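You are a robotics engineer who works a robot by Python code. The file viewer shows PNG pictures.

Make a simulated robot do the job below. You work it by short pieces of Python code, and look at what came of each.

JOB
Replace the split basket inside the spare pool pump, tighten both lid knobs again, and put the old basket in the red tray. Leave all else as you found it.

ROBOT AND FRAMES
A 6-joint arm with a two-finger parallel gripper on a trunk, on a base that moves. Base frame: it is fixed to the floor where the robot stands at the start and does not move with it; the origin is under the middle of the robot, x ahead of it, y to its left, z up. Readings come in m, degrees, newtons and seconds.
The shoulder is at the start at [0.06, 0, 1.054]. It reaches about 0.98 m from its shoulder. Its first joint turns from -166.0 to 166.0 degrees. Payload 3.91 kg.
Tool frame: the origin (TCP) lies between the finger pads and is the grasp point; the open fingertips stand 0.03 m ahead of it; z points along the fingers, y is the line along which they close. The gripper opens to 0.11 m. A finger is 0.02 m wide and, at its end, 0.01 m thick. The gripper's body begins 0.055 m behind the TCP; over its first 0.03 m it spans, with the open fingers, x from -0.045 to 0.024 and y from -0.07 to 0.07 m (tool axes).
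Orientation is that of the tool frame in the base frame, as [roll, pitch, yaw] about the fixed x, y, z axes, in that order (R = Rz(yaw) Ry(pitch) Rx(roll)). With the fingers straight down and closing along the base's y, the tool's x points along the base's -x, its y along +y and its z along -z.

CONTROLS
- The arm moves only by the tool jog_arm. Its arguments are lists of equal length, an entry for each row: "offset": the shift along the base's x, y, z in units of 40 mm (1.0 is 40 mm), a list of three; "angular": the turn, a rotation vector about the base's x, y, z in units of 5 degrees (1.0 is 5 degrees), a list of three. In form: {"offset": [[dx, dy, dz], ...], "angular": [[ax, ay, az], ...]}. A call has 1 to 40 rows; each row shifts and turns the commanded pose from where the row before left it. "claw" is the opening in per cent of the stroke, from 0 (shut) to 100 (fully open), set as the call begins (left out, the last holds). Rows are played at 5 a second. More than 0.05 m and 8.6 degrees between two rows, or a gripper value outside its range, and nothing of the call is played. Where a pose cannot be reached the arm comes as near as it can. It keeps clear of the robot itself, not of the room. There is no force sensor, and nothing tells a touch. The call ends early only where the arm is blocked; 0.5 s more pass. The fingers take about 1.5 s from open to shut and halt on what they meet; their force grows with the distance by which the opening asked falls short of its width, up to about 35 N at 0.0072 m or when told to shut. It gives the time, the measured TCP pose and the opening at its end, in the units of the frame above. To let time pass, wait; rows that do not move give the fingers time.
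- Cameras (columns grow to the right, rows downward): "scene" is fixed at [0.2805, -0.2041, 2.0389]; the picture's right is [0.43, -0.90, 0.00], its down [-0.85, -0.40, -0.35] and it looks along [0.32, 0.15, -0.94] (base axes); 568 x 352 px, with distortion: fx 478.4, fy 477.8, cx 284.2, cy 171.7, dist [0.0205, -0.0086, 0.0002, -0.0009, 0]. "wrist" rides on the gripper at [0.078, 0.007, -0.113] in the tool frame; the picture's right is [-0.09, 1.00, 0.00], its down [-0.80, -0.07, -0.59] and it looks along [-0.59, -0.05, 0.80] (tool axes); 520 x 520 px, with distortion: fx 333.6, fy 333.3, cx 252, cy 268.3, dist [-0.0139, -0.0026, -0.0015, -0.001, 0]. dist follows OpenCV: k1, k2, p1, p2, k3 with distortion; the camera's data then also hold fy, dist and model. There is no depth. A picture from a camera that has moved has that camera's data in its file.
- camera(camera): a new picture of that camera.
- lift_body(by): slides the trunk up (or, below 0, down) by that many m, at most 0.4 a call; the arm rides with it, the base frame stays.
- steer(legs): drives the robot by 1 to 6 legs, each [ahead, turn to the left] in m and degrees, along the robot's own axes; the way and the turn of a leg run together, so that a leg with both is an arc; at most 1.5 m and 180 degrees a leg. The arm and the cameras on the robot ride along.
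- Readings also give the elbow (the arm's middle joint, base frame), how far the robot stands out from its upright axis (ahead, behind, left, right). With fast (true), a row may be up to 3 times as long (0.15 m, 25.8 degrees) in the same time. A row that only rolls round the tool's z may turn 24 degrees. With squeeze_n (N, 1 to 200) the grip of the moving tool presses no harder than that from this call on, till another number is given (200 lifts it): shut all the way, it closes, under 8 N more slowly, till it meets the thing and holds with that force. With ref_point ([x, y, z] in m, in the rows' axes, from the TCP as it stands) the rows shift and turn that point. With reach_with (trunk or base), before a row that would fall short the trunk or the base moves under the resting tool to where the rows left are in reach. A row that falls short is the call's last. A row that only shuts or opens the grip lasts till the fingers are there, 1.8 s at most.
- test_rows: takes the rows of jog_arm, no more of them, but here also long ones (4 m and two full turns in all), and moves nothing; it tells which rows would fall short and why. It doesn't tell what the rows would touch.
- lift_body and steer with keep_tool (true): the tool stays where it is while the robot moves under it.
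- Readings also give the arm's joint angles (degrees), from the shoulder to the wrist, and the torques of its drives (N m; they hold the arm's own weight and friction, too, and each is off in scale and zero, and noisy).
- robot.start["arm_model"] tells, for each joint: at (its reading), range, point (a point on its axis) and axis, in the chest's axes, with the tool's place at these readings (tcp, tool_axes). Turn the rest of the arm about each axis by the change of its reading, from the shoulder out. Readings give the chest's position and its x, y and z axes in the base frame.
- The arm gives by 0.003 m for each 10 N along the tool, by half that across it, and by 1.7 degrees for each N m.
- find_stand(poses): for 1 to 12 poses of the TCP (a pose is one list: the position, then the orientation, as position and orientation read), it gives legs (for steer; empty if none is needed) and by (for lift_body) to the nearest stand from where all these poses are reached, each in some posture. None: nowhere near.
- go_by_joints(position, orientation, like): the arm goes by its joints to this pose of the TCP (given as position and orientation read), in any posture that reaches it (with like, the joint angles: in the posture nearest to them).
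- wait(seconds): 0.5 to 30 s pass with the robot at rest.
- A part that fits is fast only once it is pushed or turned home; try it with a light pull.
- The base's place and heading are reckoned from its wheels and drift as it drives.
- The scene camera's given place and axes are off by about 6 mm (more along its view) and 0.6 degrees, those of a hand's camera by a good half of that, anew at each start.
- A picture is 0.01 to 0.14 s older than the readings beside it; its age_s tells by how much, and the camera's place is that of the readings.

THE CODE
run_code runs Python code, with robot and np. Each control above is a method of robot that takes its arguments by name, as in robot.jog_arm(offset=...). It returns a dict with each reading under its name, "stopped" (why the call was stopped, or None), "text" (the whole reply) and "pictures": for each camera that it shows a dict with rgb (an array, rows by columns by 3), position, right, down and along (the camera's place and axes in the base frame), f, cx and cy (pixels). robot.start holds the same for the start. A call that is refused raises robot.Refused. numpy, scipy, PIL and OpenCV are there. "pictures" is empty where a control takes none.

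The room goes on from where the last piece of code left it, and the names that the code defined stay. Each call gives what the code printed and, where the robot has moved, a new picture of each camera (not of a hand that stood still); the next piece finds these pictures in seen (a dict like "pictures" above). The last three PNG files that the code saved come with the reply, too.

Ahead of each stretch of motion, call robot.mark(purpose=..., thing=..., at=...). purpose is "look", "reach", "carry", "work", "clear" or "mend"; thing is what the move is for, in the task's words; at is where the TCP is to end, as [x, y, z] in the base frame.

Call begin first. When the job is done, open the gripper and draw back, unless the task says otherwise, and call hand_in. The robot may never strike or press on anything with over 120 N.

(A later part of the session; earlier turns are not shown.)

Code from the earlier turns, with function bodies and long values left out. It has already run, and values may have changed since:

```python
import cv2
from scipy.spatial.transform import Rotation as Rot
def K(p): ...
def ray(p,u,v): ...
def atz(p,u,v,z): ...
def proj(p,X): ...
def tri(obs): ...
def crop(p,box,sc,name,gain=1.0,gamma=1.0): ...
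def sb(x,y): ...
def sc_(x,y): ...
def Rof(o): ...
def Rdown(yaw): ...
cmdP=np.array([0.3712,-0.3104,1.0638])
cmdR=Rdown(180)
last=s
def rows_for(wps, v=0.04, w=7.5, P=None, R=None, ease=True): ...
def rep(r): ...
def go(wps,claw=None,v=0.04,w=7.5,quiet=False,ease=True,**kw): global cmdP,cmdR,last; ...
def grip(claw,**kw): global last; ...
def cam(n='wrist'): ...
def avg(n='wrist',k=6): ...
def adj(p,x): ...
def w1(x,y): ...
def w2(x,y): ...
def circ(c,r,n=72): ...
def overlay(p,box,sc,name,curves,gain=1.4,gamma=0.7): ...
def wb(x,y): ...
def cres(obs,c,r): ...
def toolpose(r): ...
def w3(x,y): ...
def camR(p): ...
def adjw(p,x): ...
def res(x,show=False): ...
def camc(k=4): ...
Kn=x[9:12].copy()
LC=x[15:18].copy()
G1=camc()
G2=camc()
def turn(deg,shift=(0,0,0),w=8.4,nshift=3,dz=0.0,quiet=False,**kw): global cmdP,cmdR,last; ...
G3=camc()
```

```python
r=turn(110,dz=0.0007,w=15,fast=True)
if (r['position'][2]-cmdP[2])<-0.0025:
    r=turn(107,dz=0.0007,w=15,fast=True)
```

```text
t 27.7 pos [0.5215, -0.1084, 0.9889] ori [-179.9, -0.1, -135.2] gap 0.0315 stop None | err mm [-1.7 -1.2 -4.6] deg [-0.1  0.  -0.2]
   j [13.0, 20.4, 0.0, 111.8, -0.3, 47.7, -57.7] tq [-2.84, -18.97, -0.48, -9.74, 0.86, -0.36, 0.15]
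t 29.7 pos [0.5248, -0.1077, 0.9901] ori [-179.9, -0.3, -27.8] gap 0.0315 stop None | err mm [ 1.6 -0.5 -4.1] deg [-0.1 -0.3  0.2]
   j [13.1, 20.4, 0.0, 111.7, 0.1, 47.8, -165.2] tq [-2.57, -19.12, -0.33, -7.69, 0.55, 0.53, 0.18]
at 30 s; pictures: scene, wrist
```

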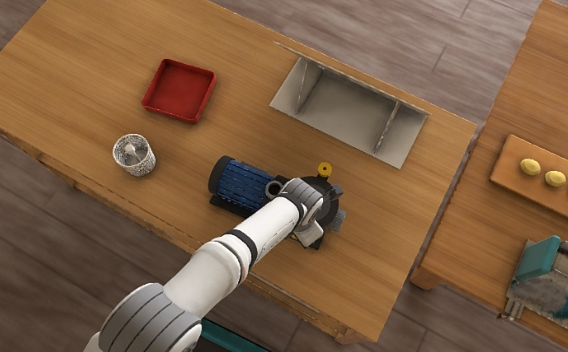

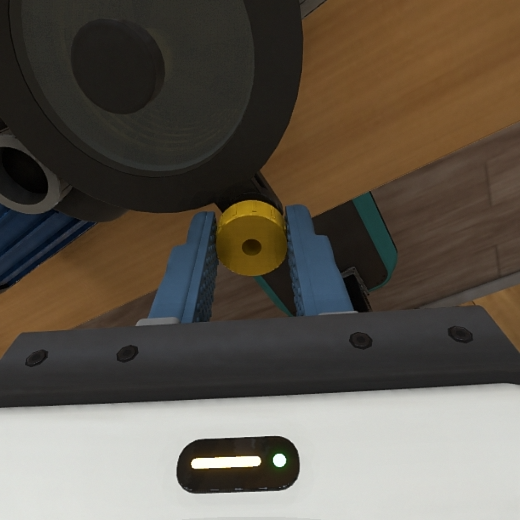

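```python
grip(40)
turn(-327,w=22,shift=(-0.0007,0.0003,-0.0035),nshift=15,fast=True)
grip(0)
z0=last['position'][2];c0=cmdP[2]
for a,dz in((110,0.003),(110,0.0005),(107,0.0005)):
    r=turn(a,dz=dz,w=16,fast=True)
    lag=(cmdP[2]-c0)-(r['position'][2]-z0);print('lag',lag)
    if lag<0.001: break
```

```text
t 30.5 pos [0.5246, -0.1083, 0.9922] ori [-179.9, -0.3, -27.8] gap 0.0436 stop None | err mm [ 1.4 -1.1 -2. ] deg [-0.1 -0.3  0.2]
   j [13.1, 20.3, 0.0, 111.4, 0.1, 48.2, -165.2] tq [-1.05, -15.88, -0.4, -5.93, 0.34, 0.21, 0.17]
t 34.1 pos [0.524, -0.1079, 0.9894] ori [-179.9, 0.0, 5.0] gap 0.0436 stop None | err mm [ 1.5 -1.  -1.3] deg [0.1 0.  0. ]
   j [13.2, 20.7, 0.0, 111.5, 0.2, 47.9, 161.8] tq [-1.79, -17.04, -0.32, -5.54, 0.34, 0.1, 0.21]
t 35.0 pos [0.5234, -0.1078, 0.9908] ori [-179.9, 0.0, 4.6] gap 0.0301 stop None | err mm [ 0.9 -0.9  0.1] deg [ 0.1  0.  -0.4]
   j [13.1, 20.6, 0.0, 111.4, 0.2, 48.0, 162.0] tq [-0.55, -16.44, -0.35, -6.34, 0.16, -0.04, 0.13]
t 36.8 pos [0.5215, -0.1071, 0.9908] ori [-179.6, -0.2, 114.9] gap 0.0299 stop None | err mm [-1.  -0.2 -2.9] deg [ 0.   0.4 -0.1]
   j [13.0, 20.5, 0.0, 111.5, 0.0, 48.4, 51.9] tq [0.06, -18.53, -0.53, -8.58, 0.11, -0.32, 0.1]
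lag 0.0030000000000000027
t 38.8 pos [0.5219, -0.108, 0.9913] ori [-180.0, -0.1, -134.9] gap 0.0298 stop None | err mm [-0.6 -1.1 -2.9] deg [-0.1  0.1  0.1]
   j [13.0, 20.4, 0.0, 111.6, -0.3, 48.1, -57.8] tq [-2.16, -19.68, -0.33, -9.59, 0.56, -0.01, 0.12]
lag 0.0030000000000000027
t 40.5 pos [0.5228, -0.1075, 0.9917] ori [179.9, 0.0, -27.9] gap 0.0298 stop None | err mm [ 0.3 -0.6 -3. ] deg [-0.1  0.   0.1]
   j [13.0, 20.3, 0.0, 111.6, -0.2, 47.9, -164.9] tq [-2.76, -19.95, -0.48, -8.11, 0.6, 0.27, 0.16]
lag 0.0030999999999998806
at 41 s; pictures: scene, wrist
```

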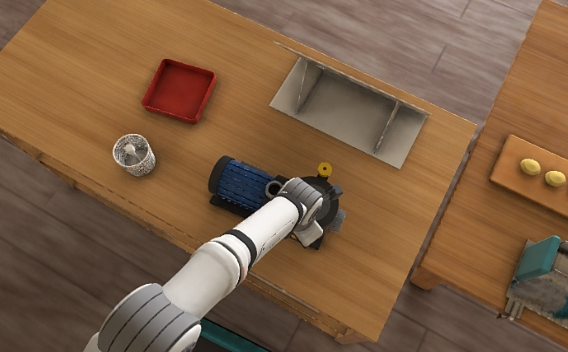

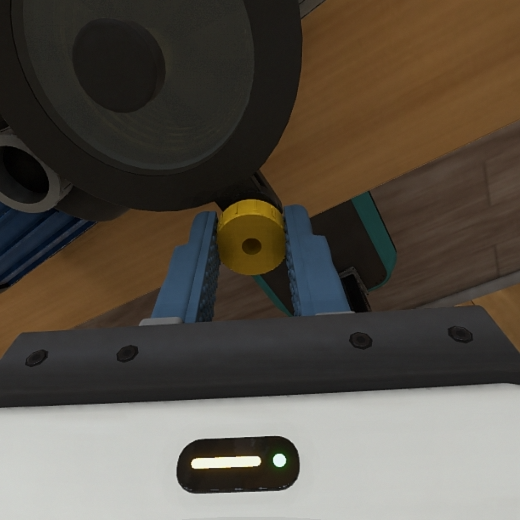

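```python
G4=camc(6)
def hole(p,guess,rad=14):
    a=p['rgb'].astype(float);g=a[...,0]+a[...,1]
    u,v=int(round(guess[0])),int(round(guess[1]));sub=g[v-rad:v+rad+1,u-rad:u+rad+1]
    up=cv2.resize(sub,None,fx=8,fy=8,interpolation=cv2.INTER_CUBIC)
    hi=np.percentile(up,75);lo=np.percentile(up,12)
    m=(up<lo+0.7*(hi-lo)).astype(np.uint8);n,lab,st,ce=cv2.connectedComponentsWithStats(m)
    i=1+np.argmax(st[1:,4]);return np.array([u-rad+(ce[i,0]+.5)/8-.5,v-rad+(ce[i,1]+.5)/8-.5]),st[i,2]/8,st[i,3]/8
def zaxis(p,uv,xy):
    o,d=ray(p,*uv);t=np.dot(np.array(xy)-o[:2],d[:2])/np.dot(d[:2],d[:2]);return o+t*d
for n,p in(('G1',G1),('G2',G2),('G3',G3),('G4',G4)):
    h=hole(p,(251,248));print(n,h,zaxis(p,h[0],(0.5232,-0.1073)))
a=np.hstack([G3['rgb'][150:300,190:320],G4['rgb'][150:300,190:320]])
crop({'rgb':a},(0,0,260,150),6,'a.png',gain=2.2,gamma=0.7)
```

```text
G1 (array([251.1957, 250.1598]), np.float64(20.5), np.float64(16.875)) [ 0.5232 -0.1083  0.9732]
G2 (array([251.1604, 250.0134]), np.float64(20.25), np.float64(17.0)) [ 0.5224 -0.1078  0.9759]
G3 (array([251.1208, 249.9396]), np.float64(20.375), np.float64(17.0)) [ 0.523  -0.1076  0.9756]
G4 (array([251.2184, 245.8449]), np.float64(20.125), np.float64(17.0)) [ 0.5235 -0.1069  0.9771]
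at 41 s; pictures: a.png
```

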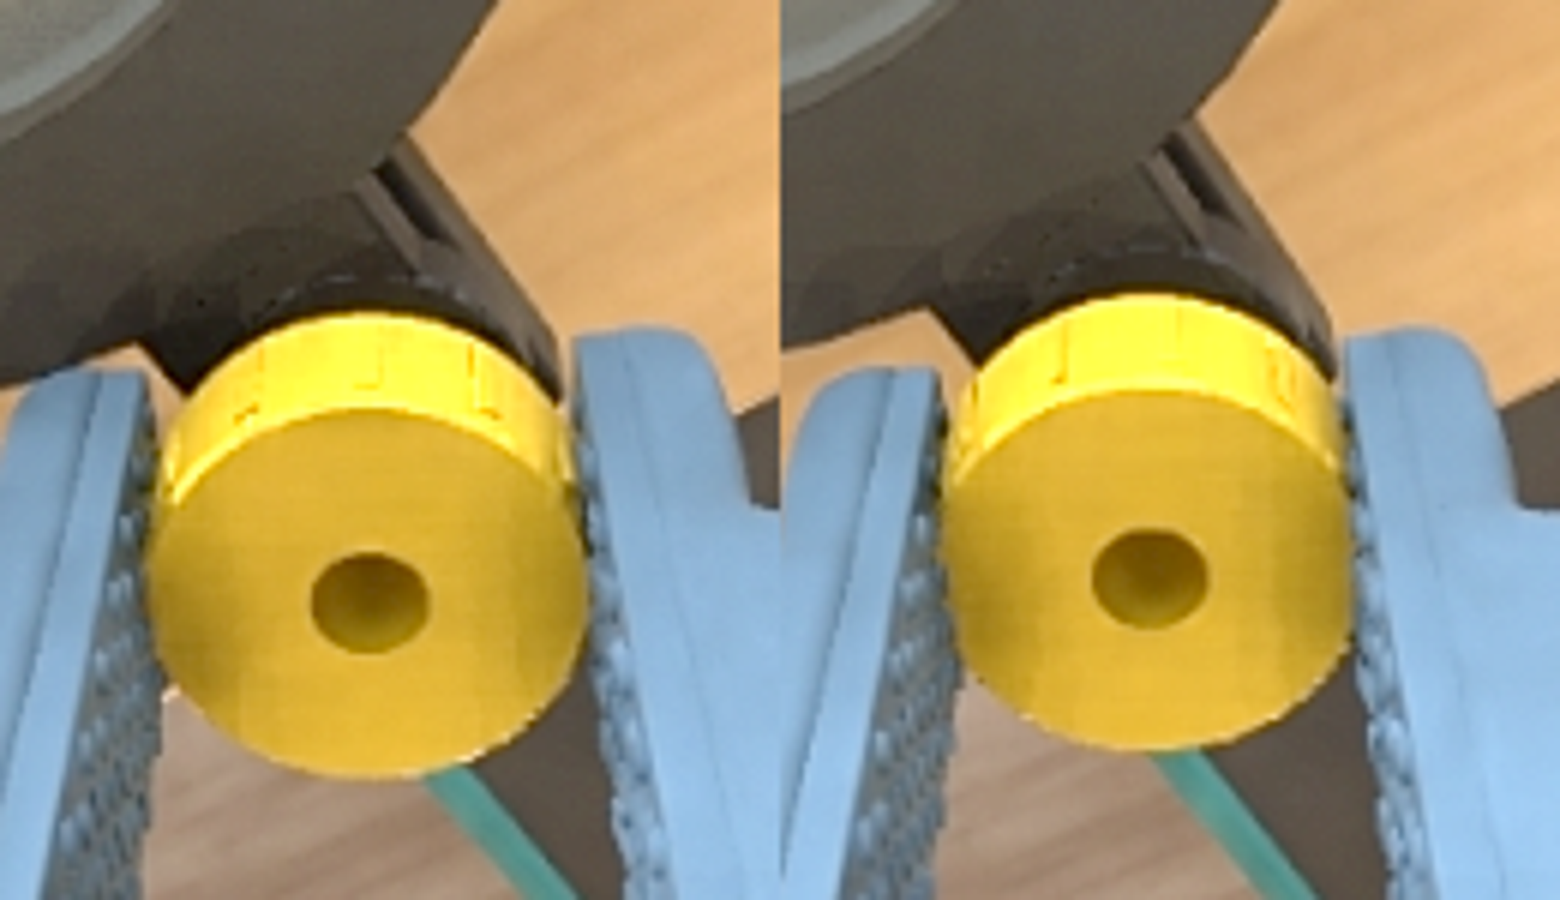

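```python
def stroke(parts=((110,0.003),(110,0.0004),(107,0.0004)),back=-327,down=-0.003,xy=(0,0)):
    grip(40)
    turn(back,w=22,shift=(xy[0],xy[1],down),nshift=15,fast=True,quiet=True)
    grip(0)
    z0=last['position'][2];c0=cmdP[2];tot=0
    for a,dz in parts:
        r=turn(a,dz=dz,w=16,fast=True);tot+=a
        lag=(cmdP[2]-c0)-(r['position'][2]-z0);print('turned',tot,'lag',round(lag,4))
        if lag<0.0012: return True
    return False
print(stroke())
```

```text
t 41.4 pos [0.5238, -0.1068, 0.9946] ori [179.9, -0.1, -27.8] gap 0.0437 stop None | err mm [ 1.3  0.1 -0.1] deg [-0.1 -0.   0.2]
   j [12.9, 20.1, 0.0, 111.5, -0.2, 48.3, -164.9] tq [-0.97, -15.92, -0.43, -5.82, 0.34, 0.18, 0.19]
t 45.6 pos [0.523, -0.1073, 0.9915] ori [-179.9, 0.0, 4.7] gap 0.0312 stop None | err mm [ 0.5 -0.4 -0.2] deg [ 0.1  0.  -0.3]
   j [13.1, 20.5, 0.0, 111.4, 0.1, 48.3, 162.1] tq [-1.24, -15.8, -0.28, -6.03, 0.35, -0.15, 0.15]
t 47.4 pos [0.5226, -0.1069, 0.9919] ori [-180.0, 0.1, 114.8] gap 0.0312 stop None | err mm [ 0.1 -0.  -2.8] deg [-0.1 -0.  -0.2]
   j [13.0, 20.3, 0.0, 111.6, -0.2, 48.2, 52.3] tq [-1.45, -19.06, -0.57, -8.28, 0.34, -0.02, 0.18]
turned 110 lag 0.0026
t 49.2 pos [0.5222, -0.107, 0.9924] ori [180.0, -0.1, -134.9] gap 0.0312 stop None | err mm [-0.3 -0.1 -2.7] deg [-0.1  0.1  0.1]
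   j [13.0, 20.3, 0.0, 111.5, -0.1, 48.3, -58.0] tq [-2.32, -19.99, -0.4, -9.69, 0.55, -0.38, 0.08]
turned 220 lag 0.0025
t 51.0 pos [0.5226, -0.107, 0.9928] ori [179.9, 0.0, -28.2] gap 0.0312 stop None | err mm [ 0.1 -0.1 -2.7] deg [-0.1  0.  -0.2]
   j [13.1, 20.2, 0.0, 111.5, 0.0, 48.2, -164.8] tq [-1.13, -20.48, -0.29, -9.19, 0.36, -0.3, 0.11]
turned 327 lag 0.0025
False
at 51 s; pictures: scene, wrist
```

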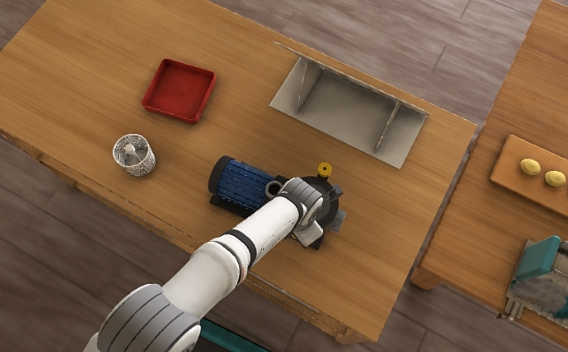

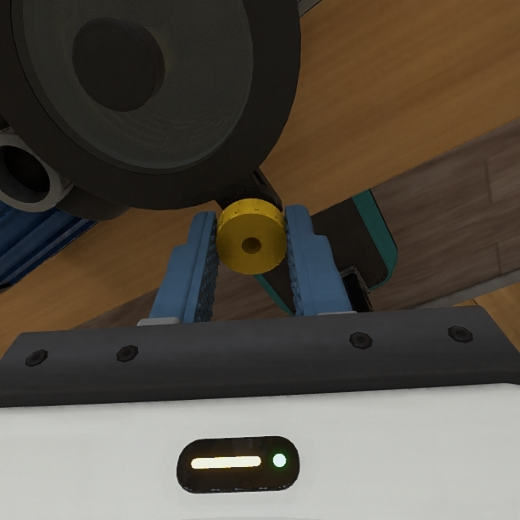

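```python
G5=camc(6);h=hole(G5,(251,246));print(h,zaxis(G5,h[0],(0.5232,-0.1073)))
print(stroke(parts=((165,0.0032),(162,0.0007)),down=-0.0032))
G6=camc(6);h=hole(G6,(251,246));print(h,zaxis(G6,h[0],(0.5232,-0.1073)))
a=np.hstack([G4['rgb'][150:300,190:320],G6['rgb'][150:300,190:320]])
crop({'rgb':a},(0,0,260,150),6,'a.png',gain=2.2,gamma=0.7)
```

```text
(array([251.1183, 244.9645]), np.float64(20.125), np.float64(17.125)) [ 0.5231 -0.1075  0.9793]
t 51.9 pos [0.5225, -0.1088, 0.9958] ori [-180.0, -0.1, -28.2] gap 0.0436 stop None | err mm [ 0.  -1.9  0.3] deg [-0.  -0.1 -0.2]
   j [13.1, 20.1, 0.0, 111.3, 0.0, 48.6, -164.9] tq [-1.09, -15.83, -0.47, -5.76, 0.33, 0.18, 0.19]
t 56.4 pos [0.5234, -0.107, 0.9921] ori [-179.9, -0.2, 4.8] gap 0.0321 stop None | err mm [ 0.9 -0.1 -0.2] deg [ 0.1 -0.2 -0.2]
   j [13.1, 20.4, 0.0, 111.5, 0.2, 48.1, 162.1] tq [-0.51, -17.14, -0.4, -7.14, 0.18, -0.06, 0.14]
t 59.0 pos [0.5226, -0.1074, 0.9965] ori [179.8, 0.0, 169.9] gap 0.0321 stop None | err mm [ 0.1 -0.5  1. ] deg [ 0.2 -0.  -0.1]
   j [13.2, 20.0, 0.0, 111.4, 0.3, 48.6, -3.2] tq [-1.75, -15.88, -0.43, -6.52, 0.33, 0.21, 0.22]
turned 165 lag -0.0012
True
(array([251.1181, 246.9827]), np.float64(20.0), np.float64(17.25)) [ 0.5233 -0.1071  0.9851]
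at 59 s; pictures: scene, wrist, a.png
```

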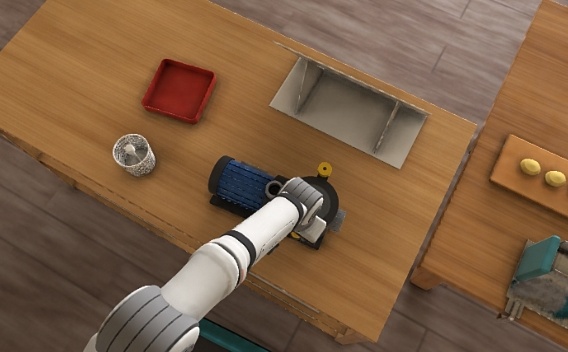

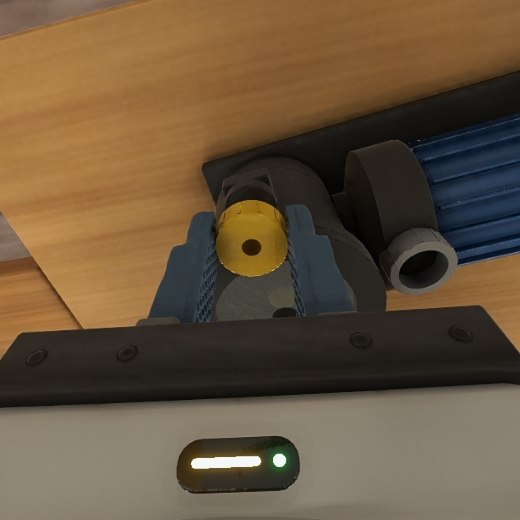

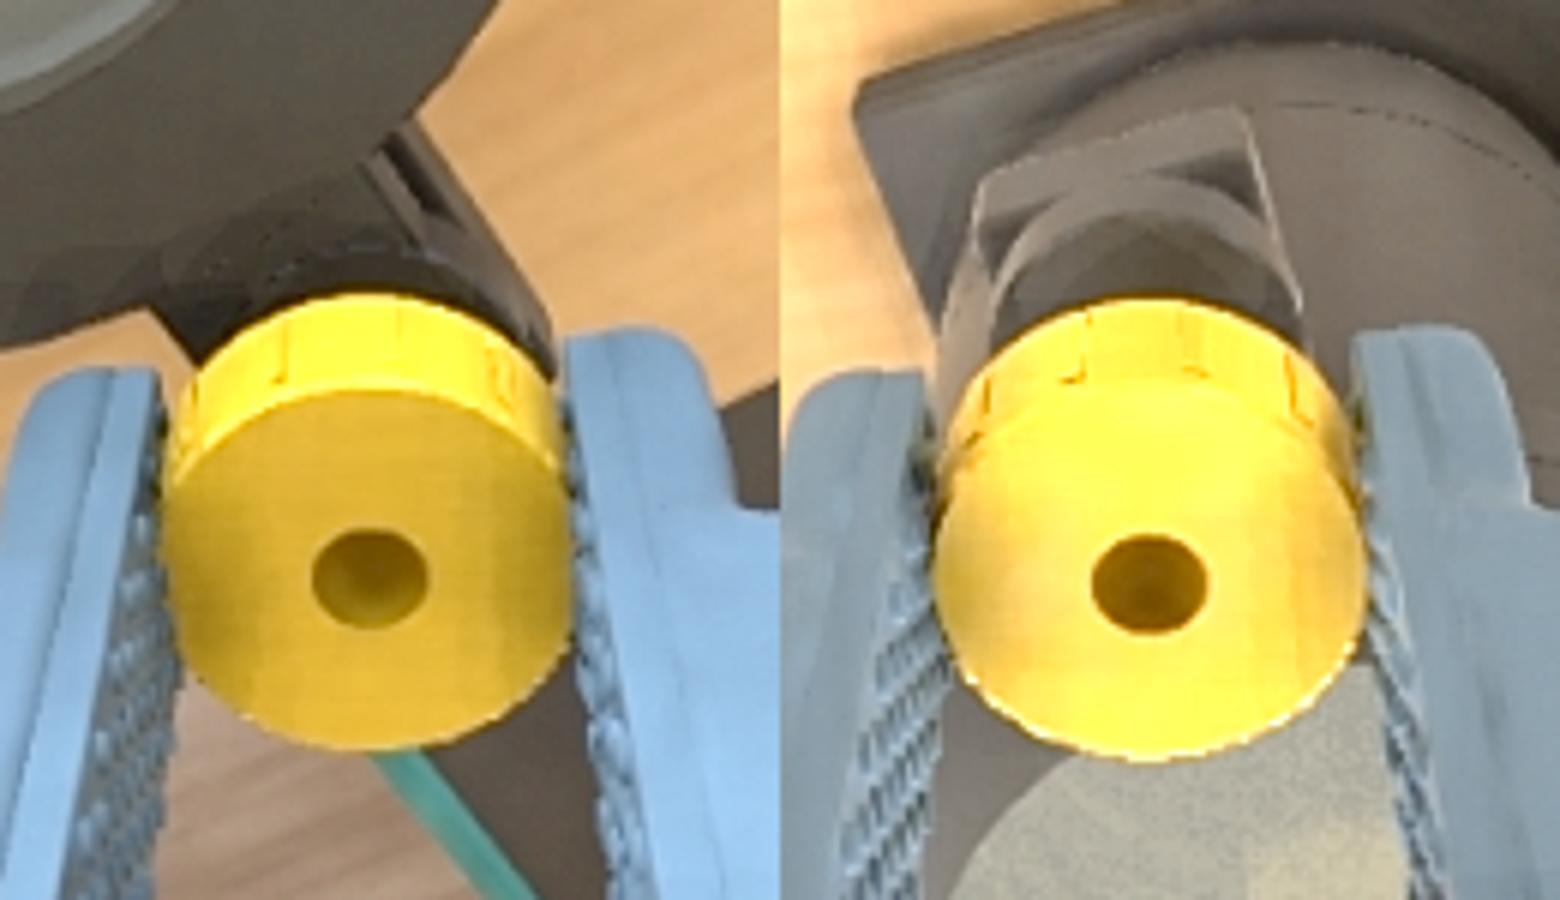

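```python
near_free=(cmdP.copy(),np.array(last['position']))
robot.mark(purpose='carry',thing='near lid knob',at=[0.5225,-0.107,1.04])
r=go([(cmdP+[0,0,0.045],None)],v=0.012)
H1=camc(6);crop(H1,(170,110,340,290),7,'a.png',gain=1.8,gamma=0.7)
print(hole(H1,(251,246)))
```

```text
t 60.3 pos [0.5244, -0.107, 1.0403] ori [179.9, -0.1, 169.7] gap 0.0321 stop None | err mm [ 1.9 -0.1 -0.2] deg [ 0.1  0.1 -0.3]
   j [13.0, 16.7, 0.0, 108.3, 0.2, 55.1, -2.9] tq [-1.48, -14.96, -0.4, -6.62, 0.3, 0.27, 0.18]
(array([251.1623, 246.9665]), np.float64(20.0), np.float64(17.125))
at 60 s; pictures: scene, wrist, a.png
```

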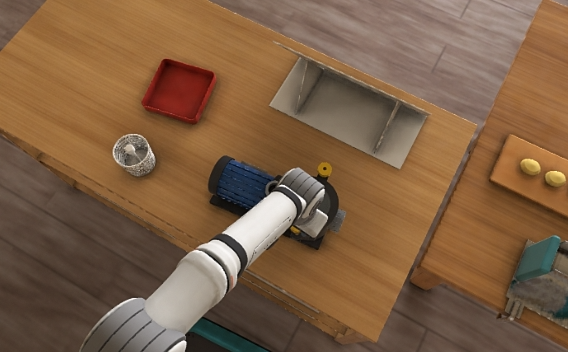

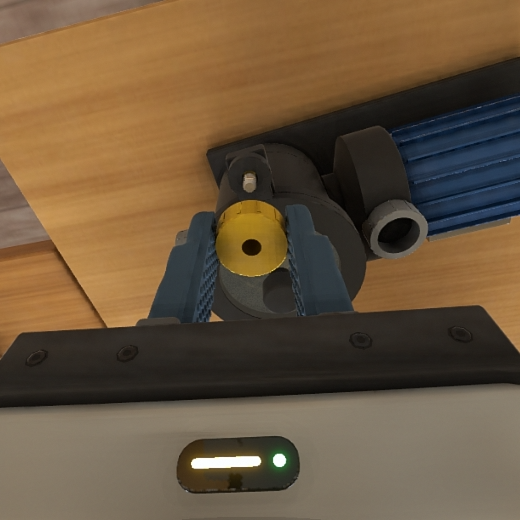

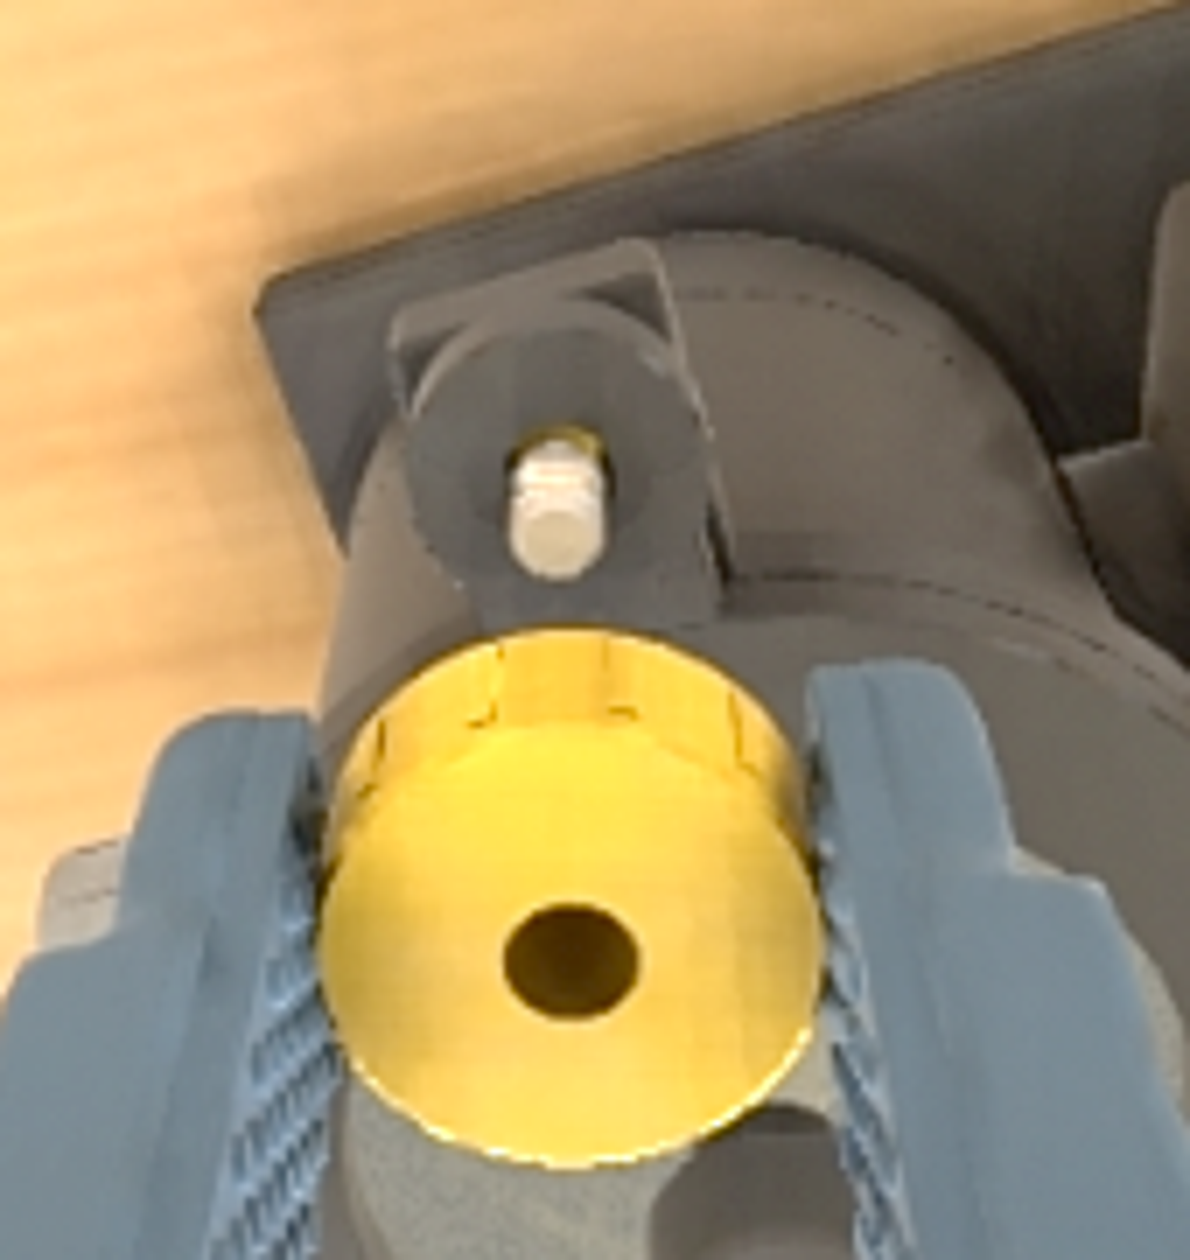

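```python
def smooth(pts,it=2):
    P=[cmdP.copy()]+[np.array(p,float) for p in pts]
    for _ in range(it):
        Q=[P[0]]
        for i in range(len(P)-1):
            a,b=P[i],P[i+1]
            if i>0: Q.append(0.75*a+0.25*b)
            if i<len(P)-2: Q.append(0.25*a+0.75*b)
        Q.append(P[-1]);P=Q
    return P[1:]
def yawof(R): return R.as_euler('xyz',degrees=True)[2]
def flow(pts,dyaw=0,R1=None,f0=0.0,f1=1.0,**kw):
    P=smooth(pts);L=np.cumsum([np.linalg.norm(b-a) for a,b in zip([cmdP]+P[:-1],P)]);f=np.clip((L/L[-1]-f0)/(f1-f0),0,1)
    if R1 is None: Rs=[Rot.from_euler('z',dyaw*t,degrees=True)*cmdR for t in f]
    else:
        rv=(R1*cmdR.inv()).as_rotvec();Rs=[Rot.from_rotvec(rv*t)*cmdR for t in f]
    return go(list(zip(P,Rs)),**kw)
robot.mark(purpose='carry',thing='near lid knob',at=[0.47,-0.30,0.815])
r=flow([[0.47,-0.30,1.04],[0.47,-0.30,0.823]],dyaw=8)
H2=camc(4);crop(H2,(170,110,340,290),5,'a.png',gain=1.2,gamma=0.7)
```

```text
t 63.1 pos [0.4719, -0.2995, 0.8237] ori [-179.7, 0.0, 177.6] gap 0.0321 stop None | err mm [1.9 0.5 0.7] deg [-0.3  0.  -0.4]
   j [36.0, 41.1, 0.0, 109.1, -0.4, 29.6, -33.3] tq [-1.2, -21.17, -0.38, -3.93, 0.34, 0.31, 0.14]
at 63 s; pictures: scene, wrist, a.png
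```

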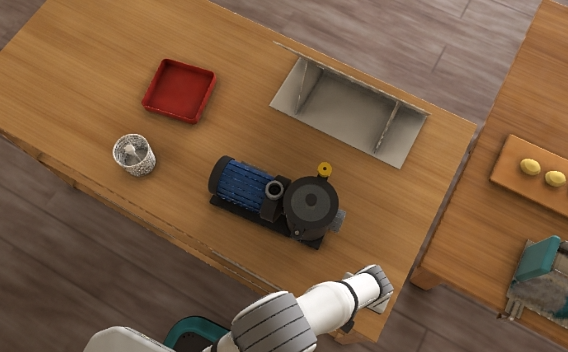

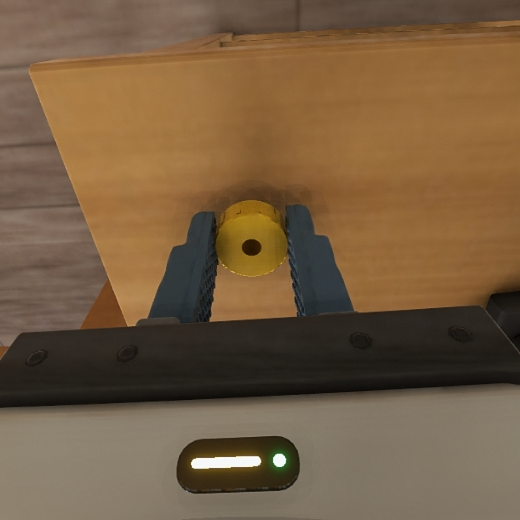

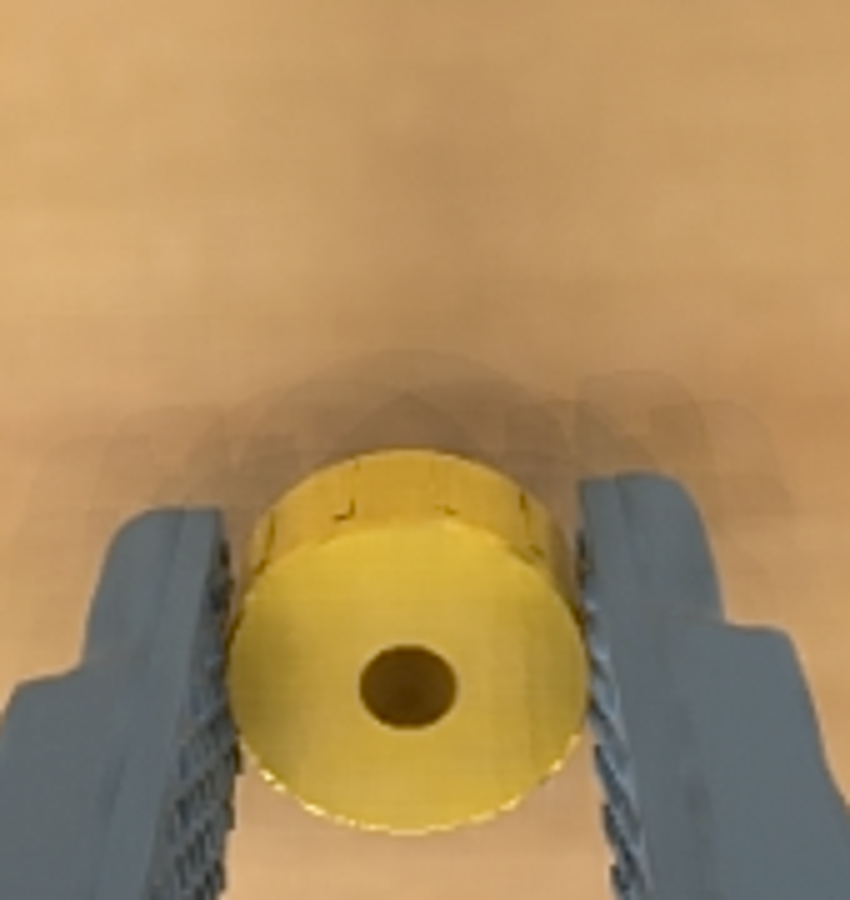

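```python
def touch(first,step=0.002,maxn=6,thr=1.8,base=None):
    b=np.array(last['joint torques']) if base is None else np.array(base)
    for i in range(maxn):
        r=go([(cmdP+[0,0,-(first if i==0 else step)],None)],v=0.005,ease=False)
        dt=np.array(r['joint torques'])-b
        if dt[1]>thr and dt[3]>thr*0.4: print('touch',dt);return True
    return False
touch(0.008)
```

```text
t 63.6 pos [0.4701, -0.2998, 0.8181] ori [-179.7, 0.1, 177.6] gap 0.0321 stop None | err mm [0.1 0.2 3.1] deg [-0.3 -0.1 -0.4]
   j [36.0, 41.8, 0.0, 109.0, -0.4, 29.0, -33.3] tq [-0.91, -16.68, -0.41, -2.77, 0.4, -0.01, 0.12]
touch [ 0.29  4.49 -0.03  1.16  0.06 -0.32 -0.02]
at 64 s; pictures: scene, wrist
```

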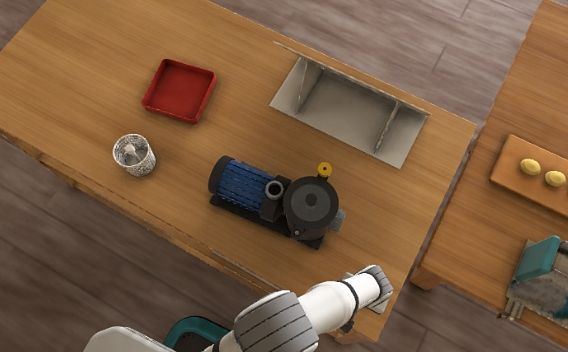

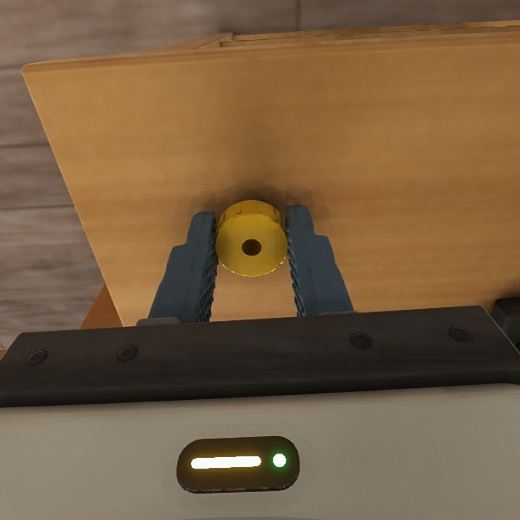

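```python
nearT=np.array(last['position']);print(nearT)
robot.mark(purpose='clear',thing='near lid knob',at=[0.47,-0.30,0.86])
grip(46)
robot.mark(purpose='reach',thing='far lid knob',at=[0.6865,-0.105,1.014])
r=flow([[0.47,-0.30,1.06],[0.6865,-0.105,1.06],[0.6865,-0.105,1.014]],dyaw=3-yawof(cmdR),f0=0.08,f1=0.95,w=8.3)
F1=camc(6);crop(F1,(130,100,380,320),5,'a.png',gain=1.3,gamma=0.7)
h=hole(F1,(251,220));print(h,atz(F1,*h[0],0.974))
```

```text
[ 0.4701 -0.2998  0.8181]
t 64.4 pos [0.4715, -0.2996, 0.8149] ori [179.7, 0.0, 177.6] gap 0.0504 stop None | err mm [ 1.5  0.4 -0.1] deg [ 0.3 -0.  -0.4]
   j [36.2, 42.2, 0.0, 108.7, 0.1, 29.3, -33.9] tq [-1.09, -21.45, -0.39, -3.71, 0.37, 0.16, 0.14]
t 69.5 pos [0.6867, -0.105, 1.0124] ori [179.9, 0.1, 2.8] gap 0.0504 stop None | err mm [ 0.2  0.  -1.6] deg [-0.1  0.1 -0.2]
   j [9.5, 39.7, 0.0, 74.9, -0.1, 65.5, 167.7] tq [-0.9, -23.95, -0.4, -7.04, 0.42, 0.1, 0.1]
(array([248.2993, 219.6927]), np.float64(17.5), np.float64(16.125)) [ 0.687  -0.1054  0.974 ]
at 69 s; pictures: scene, wrist, a.png
```

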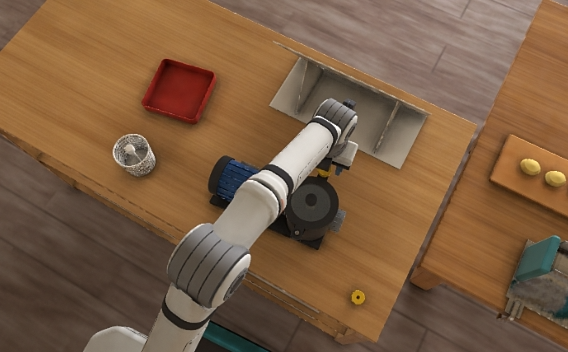

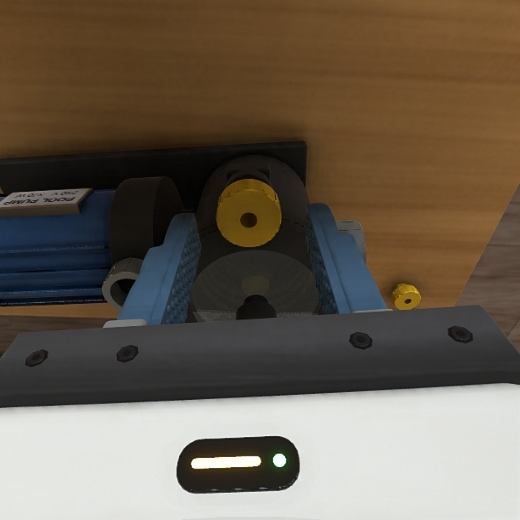

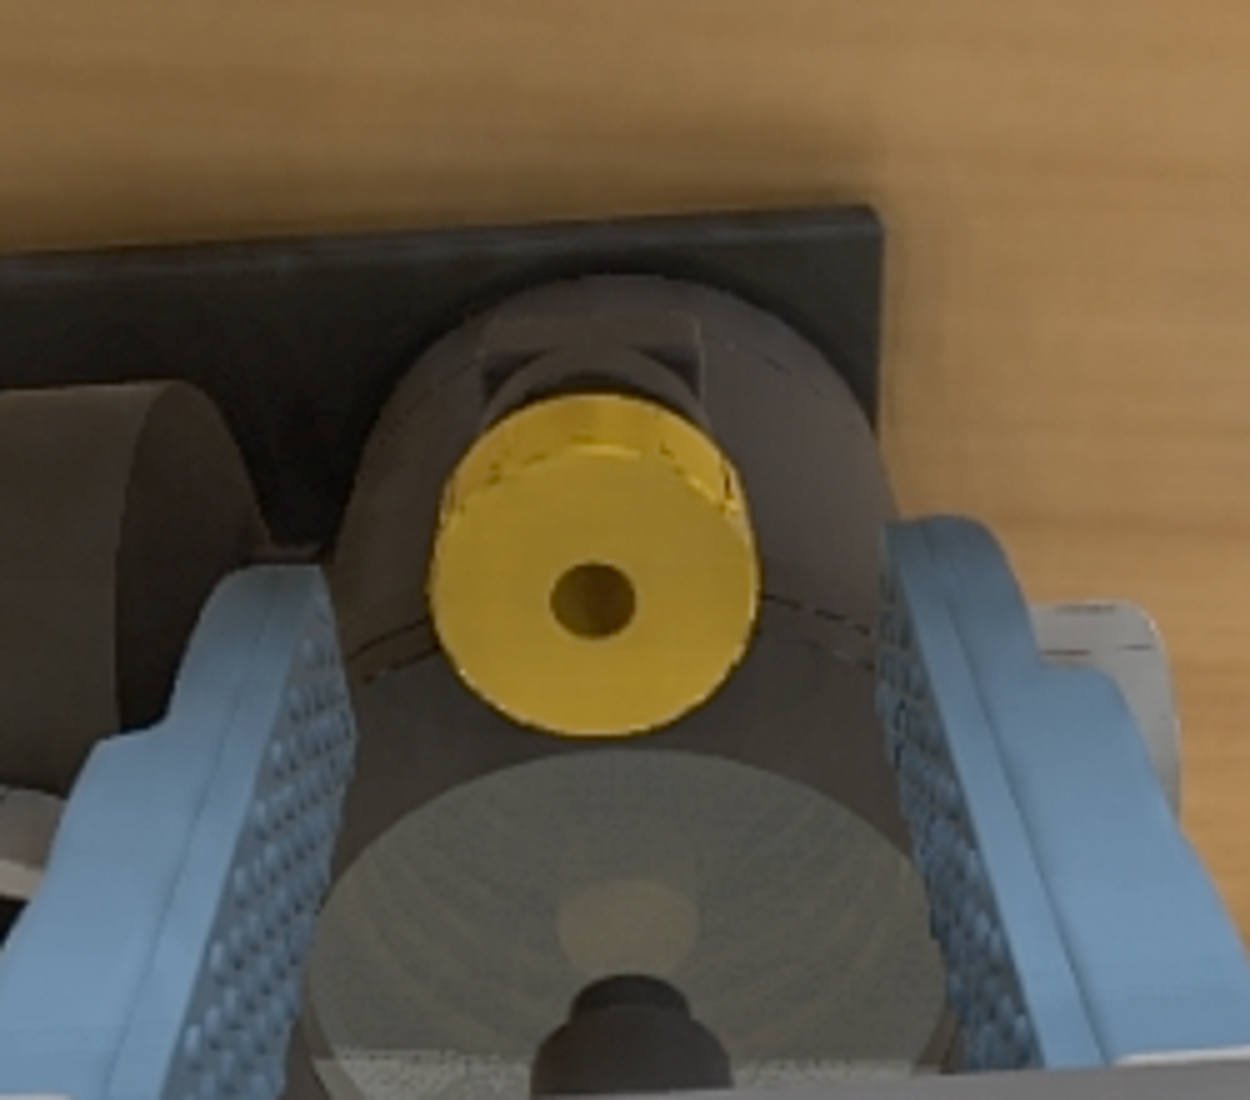

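```python
r=go([([0.6866,-0.1048,0.987],None)],v=0.012)
grip(0)
robot.mark(purpose='work',thing='far lid knob',at=[0.6866,-0.1048,0.994])
turn(165,dz=0.0006,w=12,fast=True)
turn(165,dz=0.0006,w=16,fast=True)
F2=camc(4);h=hole(F2,(251,248));print(h,zaxis(F2,h[0],(0.6867,-0.1046)))
```

```text
t 70.7 pos [0.6895, -0.1061, 0.9863] ori [179.9, 0.1, 2.9] gap 0.0504 stop None | err mm [ 2.9 -1.3 -0.7] deg [-0.1  0.1 -0.1]
   j [9.5, 41.1, 0.0, 76.7, -0.1, 62.3, 167.6] tq [-1.09, -24.0, -0.22, -7.01, 0.34, 0.24, 0.15]
t 71.4 pos [0.6879, -0.1041, 0.9867] ori [-180.0, 0.1, 3.0] gap 0.0319 stop None | err mm [ 1.3  0.7 -0.3] deg [-0.   0.1 -0. ]
   j [9.4, 41.2, 0.0, 76.6, 0.0, 62.3, 167.6] tq [1.87, -23.76, -0.42, -6.92, -0.37, -0.26, 0.11]
t 74.6 pos [0.6864, -0.1048, 0.9862] ori [179.9, -0.1, 167.7] gap 0.0319 stop None | err mm [-0.2  0.  -1.4] deg [ 0.1  0.1 -0.3]
   j [9.5, 40.9, 0.0, 77.0, 0.1, 62.1, 2.8] tq [0.94, -23.42, -0.37, -8.9, 0.06, -0.93, 0.15]
t 77.2 pos [0.6879, -0.1034, 0.9872] ori [-179.9, 0.0, -27.2] gap 0.0319 stop None | err mm [ 1.3  1.4 -1. ] deg [ 0.1 -0.  -0.2]
   j [9.5, 41.0, 0.0, 76.6, 0.0, 62.3, -162.1] tq [0.53, -24.23, -0.38, -8.21, -0.2, -0.15, 0.18]
(array([251.1591, 248.6448]), np.float64(20.125), np.float64(16.75)) [ 0.6867 -0.1046  0.9729]
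at 77 s; pictures: scene, wrist
```

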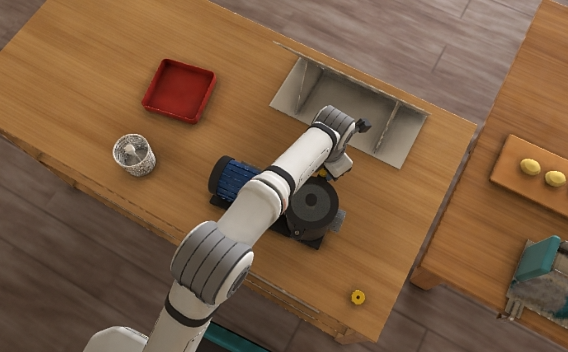

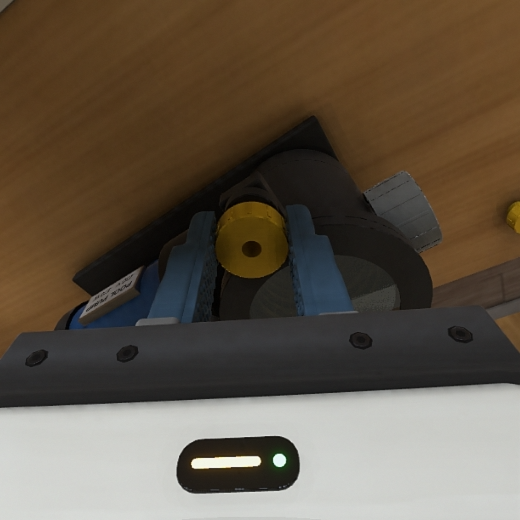

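```python
def stroke2(a=330,back=-330,down=0.0,xy=(0,0),dz=0.004):
    res=robot.jog_arm(offset=[[0,0,0]],angular=[[0,0,0]],claw=40)
    turn(back,w=22,shift=(xy[0],xy[1],down),nshift=15,fast=True,quiet=True)
    grip(0)
    z0=last['position'][2];c0=cmdP[2];t0=last['joint torques'][1]
    r=turn(a,dz=dz,w=17,fast=True)
    lag=(cmdP[2]-c0)-(r['position'][2]-z0);print('lag',round(lag,4),'dtq',round(r['joint torques'][1]-t0,1))
    return lag<0.0012
free=stroke2(xy=(0.0,0.0007),down=0.0)
if not free: free=stroke2(down=-0.003)
if not free: free=stroke2(down=-0.003)
print(free,cmdP)
```

```text
t 82.1 pos [0.6888, -0.1021, 0.9889] ori [-179.8, 0.1, 2.8] gap 0.0307 stop None | err mm [2.2 2.  0.7] deg [ 0.2  0.1 -0.2]
   j [9.5, 41.0, 0.0, 76.5, 0.1, 62.6, 167.7] tq [0.89, -23.35, -0.35, -6.43, -0.59, 0.03, 0.2]
t 86.5 pos [0.6875, -0.104, 0.9894] ori [179.9, 0.0, -27.2] gap 0.0307 stop None | err mm [ 0.9  0.1 -2.8] deg [-0.1  0.  -0.2]
   j [9.5, 40.9, 0.0, 76.6, 0.0, 62.6, -162.2] tq [0.41, -26.4, -0.46, -9.42, -0.26, -0.09, 0.13]
lag 0.0035 dtq -3.0
t 91.7 pos [0.6885, -0.1042, 0.9888] ori [-179.8, 0.3, 2.7] gap 0.0305 stop None | err mm [ 1.9 -0.1 -0.4] deg [ 0.2  0.3 -0.3]
   j [9.5, 41.2, 0.0, 76.1, 0.2, 63.0, 167.7] tq [1.36, -23.14, -0.37, -6.71, -0.19, 0.17, 0.14]
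t 96.2 pos [0.687, -0.1036, 0.9903] ori [-179.9, -0.2, -27.1] gap 0.0297 stop None | err mm [ 0.4  0.5 -2.9] deg [-0.  -0.2 -0.1]
   j [9.5, 40.7, 0.0, 76.7, 0.1, 62.4, -162.5] tq [0.76, -26.81, -0.25, -10.03, 0.04, -0.26, 0.12]
lag 0.0025 dtq -3.7
t 101.3 pos [0.6882, -0.1038, 0.9894] ori [-179.9, 0.1, 2.6] gap 0.0316 stop None | err mm [ 1.6  0.3 -0.8] deg [ 0.1  0.1 -0.4]
   j [9.5, 40.9, 0.0, 76.4, 0.2, 62.7, 167.8] tq [1.55, -23.5, -0.33, -6.32, -0.26, 0.07, 0.12]
t 105.8 pos [0.6869, -0.105, 0.9919] ori [-180.0, -0.1, -27.3] gap 0.0316 stop None | err mm [ 0.3 -0.9 -2.3] deg [-0.  -0.1 -0.3]
   j [9.5, 40.7, 0.0, 76.6, 0.0, 62.6, -162.2] tq [0.46, -26.78, -0.49, -9.87, -0.18, -0.18, 0.09]
lag 0.0015 dtq -3.3
False [ 0.6866 -0.1041  0.9942]
at 106 s; pictures: scene, wrist
```

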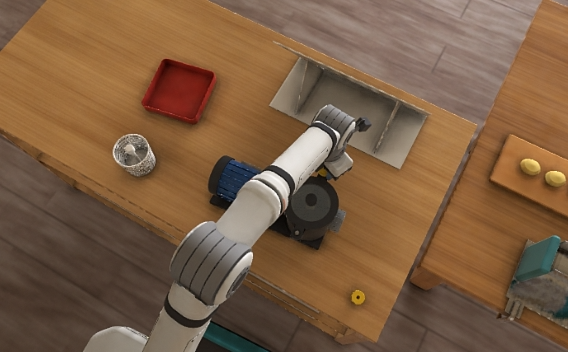

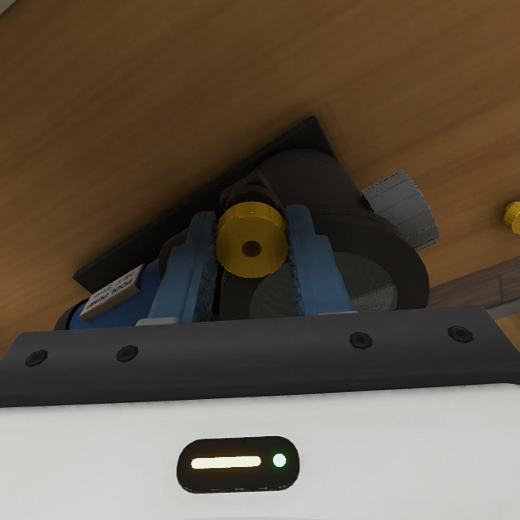

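```python
free=stroke2(a=175,back=-200,down=-0.003,dz=0.004)
F3=camc(4);h=hole(F3,(251,248));print(free,h,zaxis(F3,h[0],(0.6870,-0.1043)))
```

```text
t 109.4 pos [0.6882, -0.1066, 0.9914] ori [179.9, 0.2, 132.6] gap 0.0309 stop None | err mm [ 1.6 -2.5  0.2] deg [-0.1 -0.2 -0.4]
   j [9.5, 40.8, 0.0, 76.6, 0.0, 62.4, 37.7] tq [-0.08, -23.11, -0.37, -6.46, 0.14, 0.27, 0.09]
t 112.0 pos [0.6873, -0.1041, 0.9944] ori [179.8, 0.8, -51.9] gap 0.0307 stop None | err mm [ 0.7  0.  -0.8] deg [0.5 0.7 0.1]
   j [9.5, 40.9, 0.0, 75.7, 0.5, 64.1, -137.8] tq [2.46, -24.53, -0.21, -8.94, -0.7, -0.88, 0.11]
lag 0.001 dtq -1.4
True (array([250.6711, 243.9474]), np.float64(20.625), np.float64(17.25)) [ 0.6875 -0.1039  0.9829]
at 112 s; pictures: scene, wrist
```

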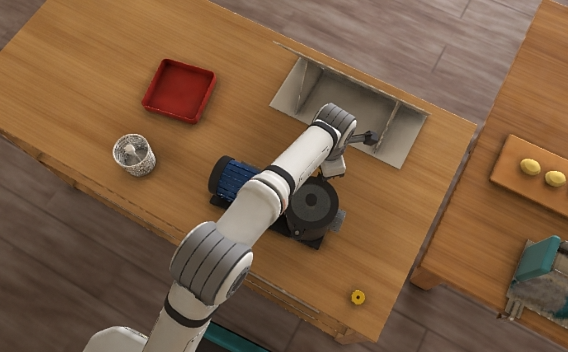

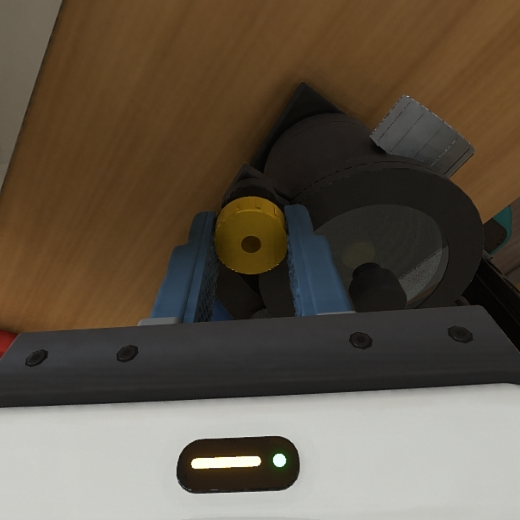

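```python
robot.mark(purpose='carry',thing='far lid knob',at=[0.687,-0.1043,1.04])
r=go([(cmdP+[0.0003,0.0,0.005],None)],v=0.003,ease=False)
F4=camc(4);print(hole(F4,(251,246)))
a=np.hstack([F3['rgb'][150:300,190:320],F4['rgb'][150:300,190:320]])
crop({'rgb':a},(0,0,260,150),6,'a.png',gain=2.2,gamma=0.7)
```

```text
t 112.9 pos [0.6876, -0.1059, 0.9997] ori [179.8, 0.3, -52.0] gap 0.0306 stop None | err mm [ 0.7 -1.8 -0.5] deg [0.1 0.3 0. ]
   j [9.5, 40.5, 0.0, 75.5, 0.0, 64.2, -137.6] tq [-1.02, -23.84, -0.31, -7.11, 0.27, 0.13, 0.16]
(array([250.6293, 243.8844]), np.float64(20.75), np.float64(17.375))
at 113 s; pictures: scene, wrist, a.png
```

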